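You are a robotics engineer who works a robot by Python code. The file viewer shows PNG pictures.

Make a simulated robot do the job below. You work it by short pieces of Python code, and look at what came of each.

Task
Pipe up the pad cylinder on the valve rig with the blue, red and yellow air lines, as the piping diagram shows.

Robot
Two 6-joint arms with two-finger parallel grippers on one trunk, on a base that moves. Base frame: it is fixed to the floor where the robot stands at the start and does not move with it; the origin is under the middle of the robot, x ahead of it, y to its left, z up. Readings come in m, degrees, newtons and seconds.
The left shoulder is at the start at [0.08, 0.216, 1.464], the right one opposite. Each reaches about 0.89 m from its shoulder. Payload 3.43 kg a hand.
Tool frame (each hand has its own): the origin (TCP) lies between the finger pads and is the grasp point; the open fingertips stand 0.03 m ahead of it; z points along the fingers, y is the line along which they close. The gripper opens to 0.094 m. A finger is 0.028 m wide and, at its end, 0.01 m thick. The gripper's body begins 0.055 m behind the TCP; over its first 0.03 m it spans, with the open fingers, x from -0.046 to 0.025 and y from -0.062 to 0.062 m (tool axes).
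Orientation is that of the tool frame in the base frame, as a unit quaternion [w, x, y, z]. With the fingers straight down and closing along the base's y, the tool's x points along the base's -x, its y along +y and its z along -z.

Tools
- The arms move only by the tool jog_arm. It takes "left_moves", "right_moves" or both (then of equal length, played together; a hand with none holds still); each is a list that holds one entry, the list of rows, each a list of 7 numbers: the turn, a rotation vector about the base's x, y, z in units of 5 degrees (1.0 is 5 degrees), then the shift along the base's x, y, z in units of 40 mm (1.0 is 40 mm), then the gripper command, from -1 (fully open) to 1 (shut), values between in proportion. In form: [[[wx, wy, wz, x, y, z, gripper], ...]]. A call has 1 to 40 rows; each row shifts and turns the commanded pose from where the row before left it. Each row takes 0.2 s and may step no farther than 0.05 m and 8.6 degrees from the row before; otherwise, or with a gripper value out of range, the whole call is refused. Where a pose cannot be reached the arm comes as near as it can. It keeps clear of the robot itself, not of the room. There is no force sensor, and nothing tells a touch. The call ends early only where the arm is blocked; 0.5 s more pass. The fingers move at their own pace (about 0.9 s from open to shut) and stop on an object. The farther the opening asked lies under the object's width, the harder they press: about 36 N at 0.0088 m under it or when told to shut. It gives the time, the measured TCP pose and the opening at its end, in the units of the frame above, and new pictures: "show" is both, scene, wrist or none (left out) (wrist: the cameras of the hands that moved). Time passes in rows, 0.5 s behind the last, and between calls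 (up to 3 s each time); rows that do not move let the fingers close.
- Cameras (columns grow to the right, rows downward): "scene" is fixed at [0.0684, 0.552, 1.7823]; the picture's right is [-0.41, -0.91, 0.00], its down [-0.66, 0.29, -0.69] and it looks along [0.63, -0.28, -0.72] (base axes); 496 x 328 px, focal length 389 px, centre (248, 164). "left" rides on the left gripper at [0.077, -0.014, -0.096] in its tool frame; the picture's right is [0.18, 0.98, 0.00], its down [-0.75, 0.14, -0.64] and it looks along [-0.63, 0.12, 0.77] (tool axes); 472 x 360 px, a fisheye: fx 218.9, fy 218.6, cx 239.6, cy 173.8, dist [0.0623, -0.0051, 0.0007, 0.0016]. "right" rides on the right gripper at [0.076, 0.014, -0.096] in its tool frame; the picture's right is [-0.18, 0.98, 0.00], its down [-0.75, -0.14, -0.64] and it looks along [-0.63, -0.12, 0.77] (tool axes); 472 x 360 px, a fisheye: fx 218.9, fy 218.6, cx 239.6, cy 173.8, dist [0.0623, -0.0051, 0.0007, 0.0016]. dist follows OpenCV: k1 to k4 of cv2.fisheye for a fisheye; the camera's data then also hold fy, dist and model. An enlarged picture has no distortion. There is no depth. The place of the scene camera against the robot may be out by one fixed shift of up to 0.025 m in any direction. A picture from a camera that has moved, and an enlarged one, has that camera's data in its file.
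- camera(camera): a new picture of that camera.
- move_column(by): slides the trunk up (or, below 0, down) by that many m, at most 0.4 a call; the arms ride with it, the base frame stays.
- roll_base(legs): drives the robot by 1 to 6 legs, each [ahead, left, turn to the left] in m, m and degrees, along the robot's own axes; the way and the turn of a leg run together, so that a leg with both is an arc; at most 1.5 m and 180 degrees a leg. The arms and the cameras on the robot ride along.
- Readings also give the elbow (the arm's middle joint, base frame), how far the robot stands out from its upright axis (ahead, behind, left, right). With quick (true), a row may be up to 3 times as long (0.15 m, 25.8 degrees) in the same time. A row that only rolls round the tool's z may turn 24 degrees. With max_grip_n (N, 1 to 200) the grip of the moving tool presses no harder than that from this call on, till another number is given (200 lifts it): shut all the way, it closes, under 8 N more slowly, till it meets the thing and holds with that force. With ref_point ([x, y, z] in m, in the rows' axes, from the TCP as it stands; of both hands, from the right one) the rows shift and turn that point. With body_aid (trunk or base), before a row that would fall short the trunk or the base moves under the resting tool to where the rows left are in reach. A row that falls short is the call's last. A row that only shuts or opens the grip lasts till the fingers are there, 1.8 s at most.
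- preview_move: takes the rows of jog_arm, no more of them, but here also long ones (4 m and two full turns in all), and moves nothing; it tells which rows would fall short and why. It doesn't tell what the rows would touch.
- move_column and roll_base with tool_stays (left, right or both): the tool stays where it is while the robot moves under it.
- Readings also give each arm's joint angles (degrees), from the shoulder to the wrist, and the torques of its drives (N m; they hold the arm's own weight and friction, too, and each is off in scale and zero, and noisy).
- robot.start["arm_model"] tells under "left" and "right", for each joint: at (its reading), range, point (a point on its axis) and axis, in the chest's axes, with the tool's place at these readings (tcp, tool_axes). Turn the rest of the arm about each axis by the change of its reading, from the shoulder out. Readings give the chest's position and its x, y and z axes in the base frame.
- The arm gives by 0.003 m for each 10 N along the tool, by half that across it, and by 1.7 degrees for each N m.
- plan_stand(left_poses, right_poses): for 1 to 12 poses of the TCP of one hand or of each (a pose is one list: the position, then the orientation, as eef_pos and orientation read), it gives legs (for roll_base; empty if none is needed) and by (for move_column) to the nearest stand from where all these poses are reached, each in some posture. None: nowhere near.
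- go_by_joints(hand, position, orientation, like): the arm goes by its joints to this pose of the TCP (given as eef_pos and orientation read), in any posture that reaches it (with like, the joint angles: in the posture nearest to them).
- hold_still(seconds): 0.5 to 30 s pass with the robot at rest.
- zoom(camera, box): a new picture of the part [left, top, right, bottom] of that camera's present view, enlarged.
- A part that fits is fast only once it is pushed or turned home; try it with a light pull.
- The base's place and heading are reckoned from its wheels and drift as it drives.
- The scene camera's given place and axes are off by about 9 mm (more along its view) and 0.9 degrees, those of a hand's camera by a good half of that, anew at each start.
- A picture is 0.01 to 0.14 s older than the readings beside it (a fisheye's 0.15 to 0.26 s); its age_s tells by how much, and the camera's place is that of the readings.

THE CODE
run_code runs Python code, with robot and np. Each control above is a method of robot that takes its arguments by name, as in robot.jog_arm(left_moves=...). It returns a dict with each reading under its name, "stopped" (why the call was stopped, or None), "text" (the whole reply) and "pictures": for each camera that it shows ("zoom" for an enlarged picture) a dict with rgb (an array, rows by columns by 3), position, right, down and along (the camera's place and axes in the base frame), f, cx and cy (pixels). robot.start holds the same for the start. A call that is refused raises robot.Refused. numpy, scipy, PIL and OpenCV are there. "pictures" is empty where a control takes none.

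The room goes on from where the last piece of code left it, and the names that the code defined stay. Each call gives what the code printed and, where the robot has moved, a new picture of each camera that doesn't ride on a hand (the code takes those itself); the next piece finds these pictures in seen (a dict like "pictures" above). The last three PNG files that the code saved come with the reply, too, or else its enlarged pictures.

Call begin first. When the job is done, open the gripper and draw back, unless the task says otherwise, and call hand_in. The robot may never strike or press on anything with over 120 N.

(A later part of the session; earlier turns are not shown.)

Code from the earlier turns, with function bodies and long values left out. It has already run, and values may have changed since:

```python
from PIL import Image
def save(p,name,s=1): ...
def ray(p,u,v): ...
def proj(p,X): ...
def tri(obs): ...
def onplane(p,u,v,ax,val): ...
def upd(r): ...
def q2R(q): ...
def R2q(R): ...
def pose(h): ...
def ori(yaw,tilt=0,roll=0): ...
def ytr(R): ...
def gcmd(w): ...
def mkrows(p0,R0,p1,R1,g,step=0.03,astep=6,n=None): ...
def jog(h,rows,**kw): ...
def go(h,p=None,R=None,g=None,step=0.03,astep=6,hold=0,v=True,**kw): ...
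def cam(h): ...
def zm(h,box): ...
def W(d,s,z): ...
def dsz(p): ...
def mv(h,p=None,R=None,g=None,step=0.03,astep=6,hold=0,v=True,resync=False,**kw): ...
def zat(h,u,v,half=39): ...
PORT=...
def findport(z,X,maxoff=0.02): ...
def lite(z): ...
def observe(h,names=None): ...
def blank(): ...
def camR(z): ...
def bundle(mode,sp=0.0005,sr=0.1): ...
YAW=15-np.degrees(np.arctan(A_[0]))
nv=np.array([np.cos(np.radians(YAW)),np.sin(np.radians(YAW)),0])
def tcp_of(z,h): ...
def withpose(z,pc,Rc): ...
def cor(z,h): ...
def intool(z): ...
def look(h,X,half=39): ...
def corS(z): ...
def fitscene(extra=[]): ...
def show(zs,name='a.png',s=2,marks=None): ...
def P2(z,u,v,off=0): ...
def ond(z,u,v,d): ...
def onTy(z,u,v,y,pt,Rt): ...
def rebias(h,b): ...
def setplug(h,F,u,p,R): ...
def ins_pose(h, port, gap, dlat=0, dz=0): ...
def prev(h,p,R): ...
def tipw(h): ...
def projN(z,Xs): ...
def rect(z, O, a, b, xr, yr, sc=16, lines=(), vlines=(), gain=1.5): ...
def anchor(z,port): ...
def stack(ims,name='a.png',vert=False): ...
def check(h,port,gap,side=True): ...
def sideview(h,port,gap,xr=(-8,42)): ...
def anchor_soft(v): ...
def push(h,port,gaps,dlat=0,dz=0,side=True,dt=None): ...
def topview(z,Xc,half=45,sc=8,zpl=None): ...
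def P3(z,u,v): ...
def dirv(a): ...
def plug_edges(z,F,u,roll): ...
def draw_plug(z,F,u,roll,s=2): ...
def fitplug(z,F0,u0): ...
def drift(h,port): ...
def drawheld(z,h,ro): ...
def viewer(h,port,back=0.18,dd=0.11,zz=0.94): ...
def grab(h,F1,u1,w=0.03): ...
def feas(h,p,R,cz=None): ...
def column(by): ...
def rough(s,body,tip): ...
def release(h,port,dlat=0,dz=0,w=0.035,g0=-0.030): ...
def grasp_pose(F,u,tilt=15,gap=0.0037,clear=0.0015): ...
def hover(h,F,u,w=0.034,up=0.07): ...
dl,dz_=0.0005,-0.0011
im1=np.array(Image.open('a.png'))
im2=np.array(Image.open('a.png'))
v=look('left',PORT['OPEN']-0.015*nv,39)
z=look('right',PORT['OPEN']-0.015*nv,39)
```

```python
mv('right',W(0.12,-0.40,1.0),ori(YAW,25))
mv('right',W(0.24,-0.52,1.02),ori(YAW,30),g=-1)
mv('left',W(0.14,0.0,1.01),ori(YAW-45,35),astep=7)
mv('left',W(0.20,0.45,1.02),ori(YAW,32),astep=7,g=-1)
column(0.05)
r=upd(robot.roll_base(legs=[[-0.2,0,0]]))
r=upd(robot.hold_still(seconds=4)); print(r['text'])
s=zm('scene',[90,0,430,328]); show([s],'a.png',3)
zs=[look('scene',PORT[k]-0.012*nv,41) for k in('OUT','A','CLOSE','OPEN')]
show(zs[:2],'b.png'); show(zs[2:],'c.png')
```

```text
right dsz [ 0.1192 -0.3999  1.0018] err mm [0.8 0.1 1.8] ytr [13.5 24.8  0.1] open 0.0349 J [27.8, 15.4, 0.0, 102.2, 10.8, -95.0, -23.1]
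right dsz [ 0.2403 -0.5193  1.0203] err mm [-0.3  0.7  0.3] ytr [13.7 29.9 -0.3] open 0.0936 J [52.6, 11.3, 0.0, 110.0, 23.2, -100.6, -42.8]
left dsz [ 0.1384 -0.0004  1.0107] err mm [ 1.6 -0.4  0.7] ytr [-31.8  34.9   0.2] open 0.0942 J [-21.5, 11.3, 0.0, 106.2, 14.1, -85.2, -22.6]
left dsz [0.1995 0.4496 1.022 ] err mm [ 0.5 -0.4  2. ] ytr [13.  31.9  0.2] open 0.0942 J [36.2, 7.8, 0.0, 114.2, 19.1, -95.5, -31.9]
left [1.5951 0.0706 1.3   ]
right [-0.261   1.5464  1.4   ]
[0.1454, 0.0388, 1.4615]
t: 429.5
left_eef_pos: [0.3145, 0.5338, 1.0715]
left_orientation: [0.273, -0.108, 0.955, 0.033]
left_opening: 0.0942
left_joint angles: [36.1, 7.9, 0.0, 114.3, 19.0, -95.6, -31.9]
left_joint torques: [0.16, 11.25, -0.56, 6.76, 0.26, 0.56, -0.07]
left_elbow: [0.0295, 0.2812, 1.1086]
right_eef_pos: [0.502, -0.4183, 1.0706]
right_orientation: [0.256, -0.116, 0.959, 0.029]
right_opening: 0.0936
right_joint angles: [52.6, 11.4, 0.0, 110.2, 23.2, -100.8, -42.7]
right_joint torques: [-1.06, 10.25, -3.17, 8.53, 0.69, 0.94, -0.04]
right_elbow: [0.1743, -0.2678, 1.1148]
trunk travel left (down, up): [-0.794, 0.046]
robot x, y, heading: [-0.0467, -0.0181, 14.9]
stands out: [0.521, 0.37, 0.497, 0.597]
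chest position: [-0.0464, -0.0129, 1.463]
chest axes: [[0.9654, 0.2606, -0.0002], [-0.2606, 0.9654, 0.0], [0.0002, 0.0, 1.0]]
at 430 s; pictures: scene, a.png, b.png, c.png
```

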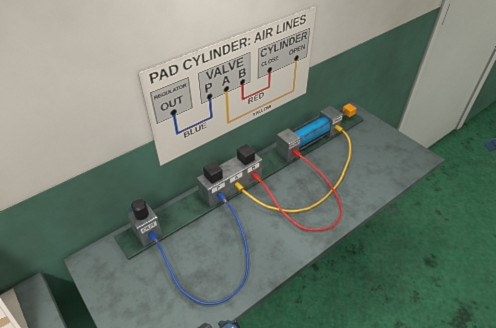

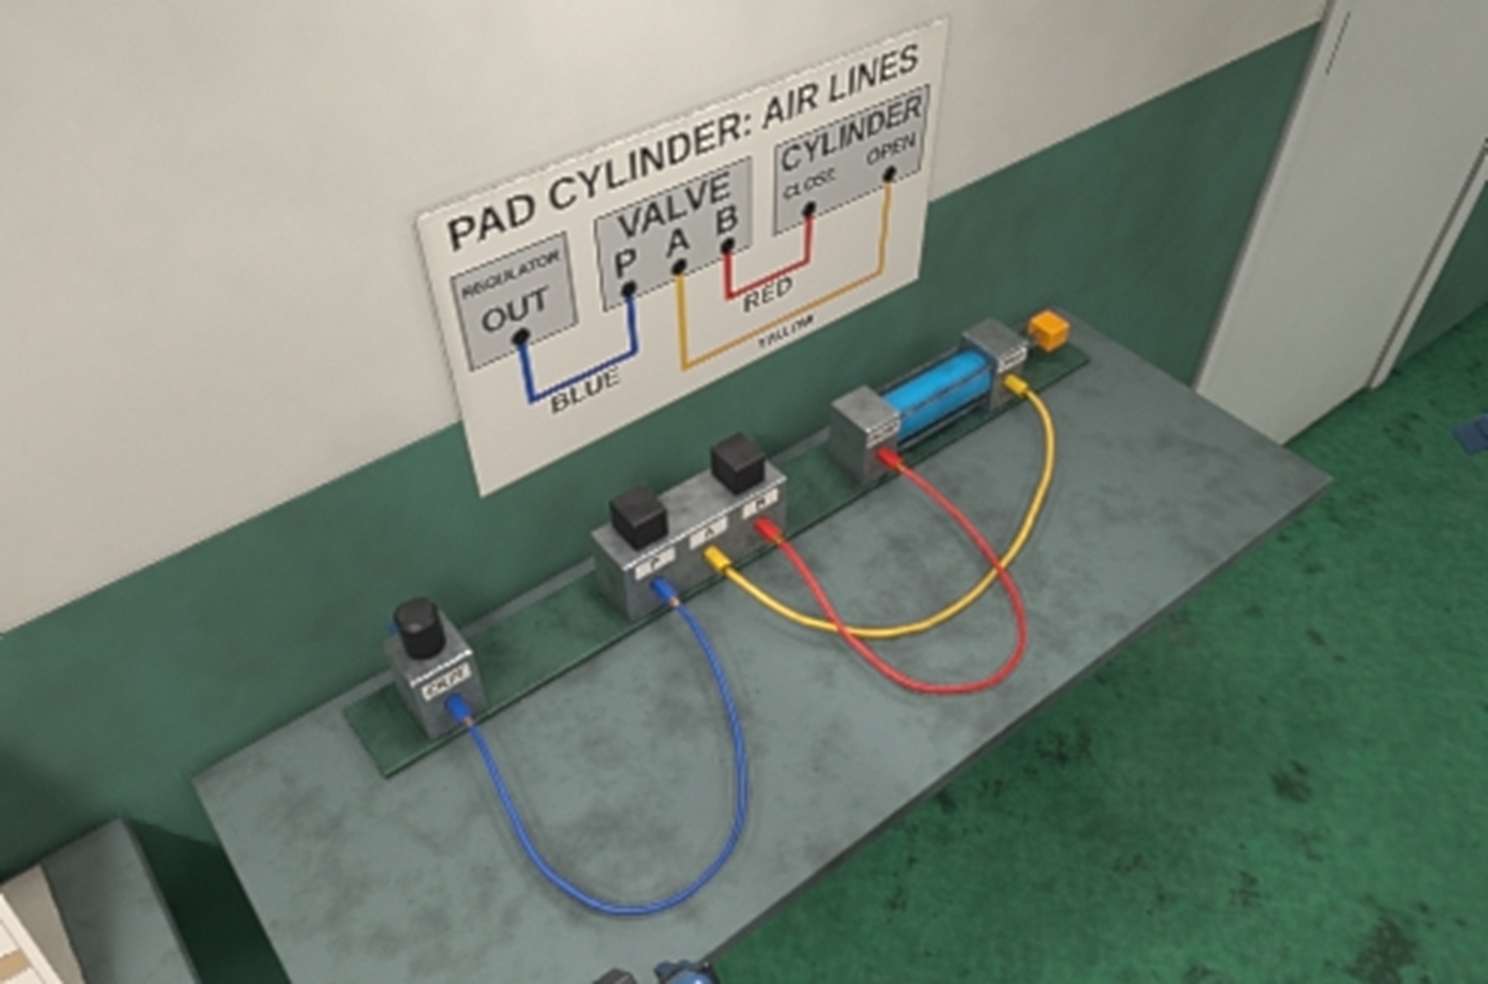

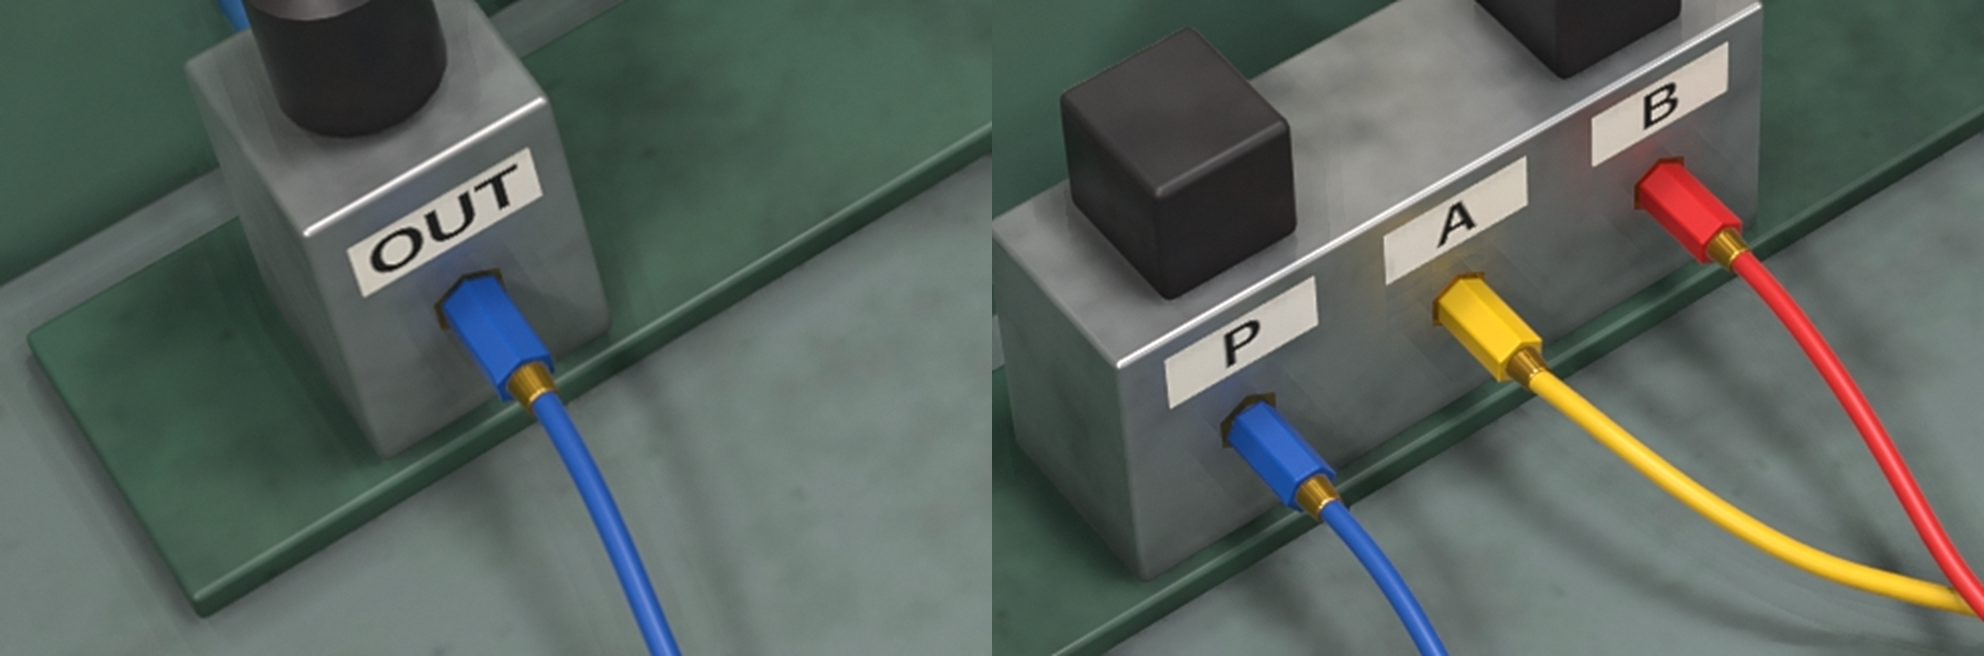

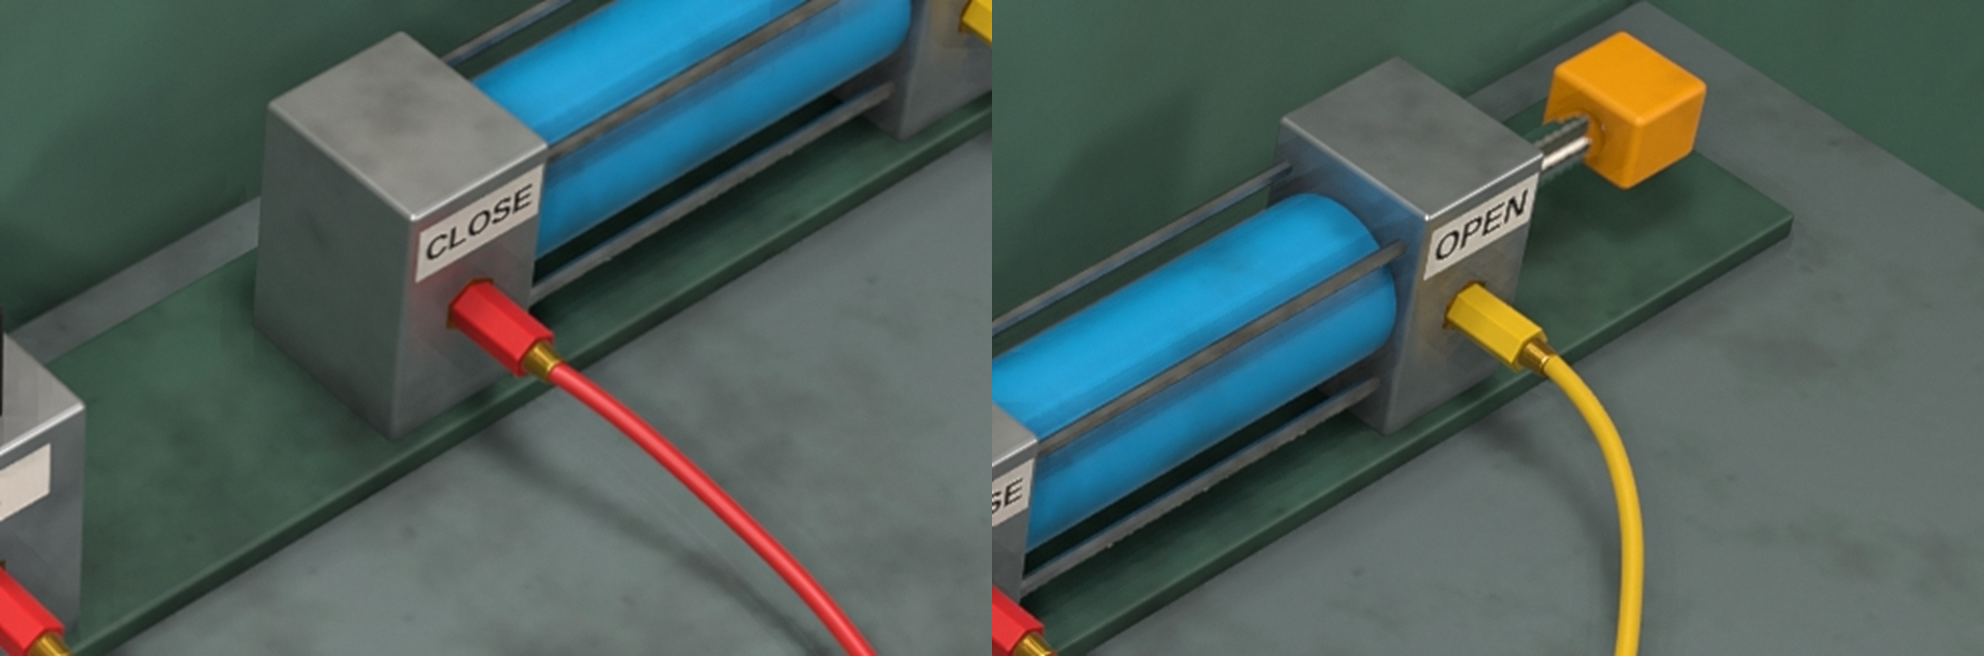

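Request:
hand_in()

```text
Handed in.
```

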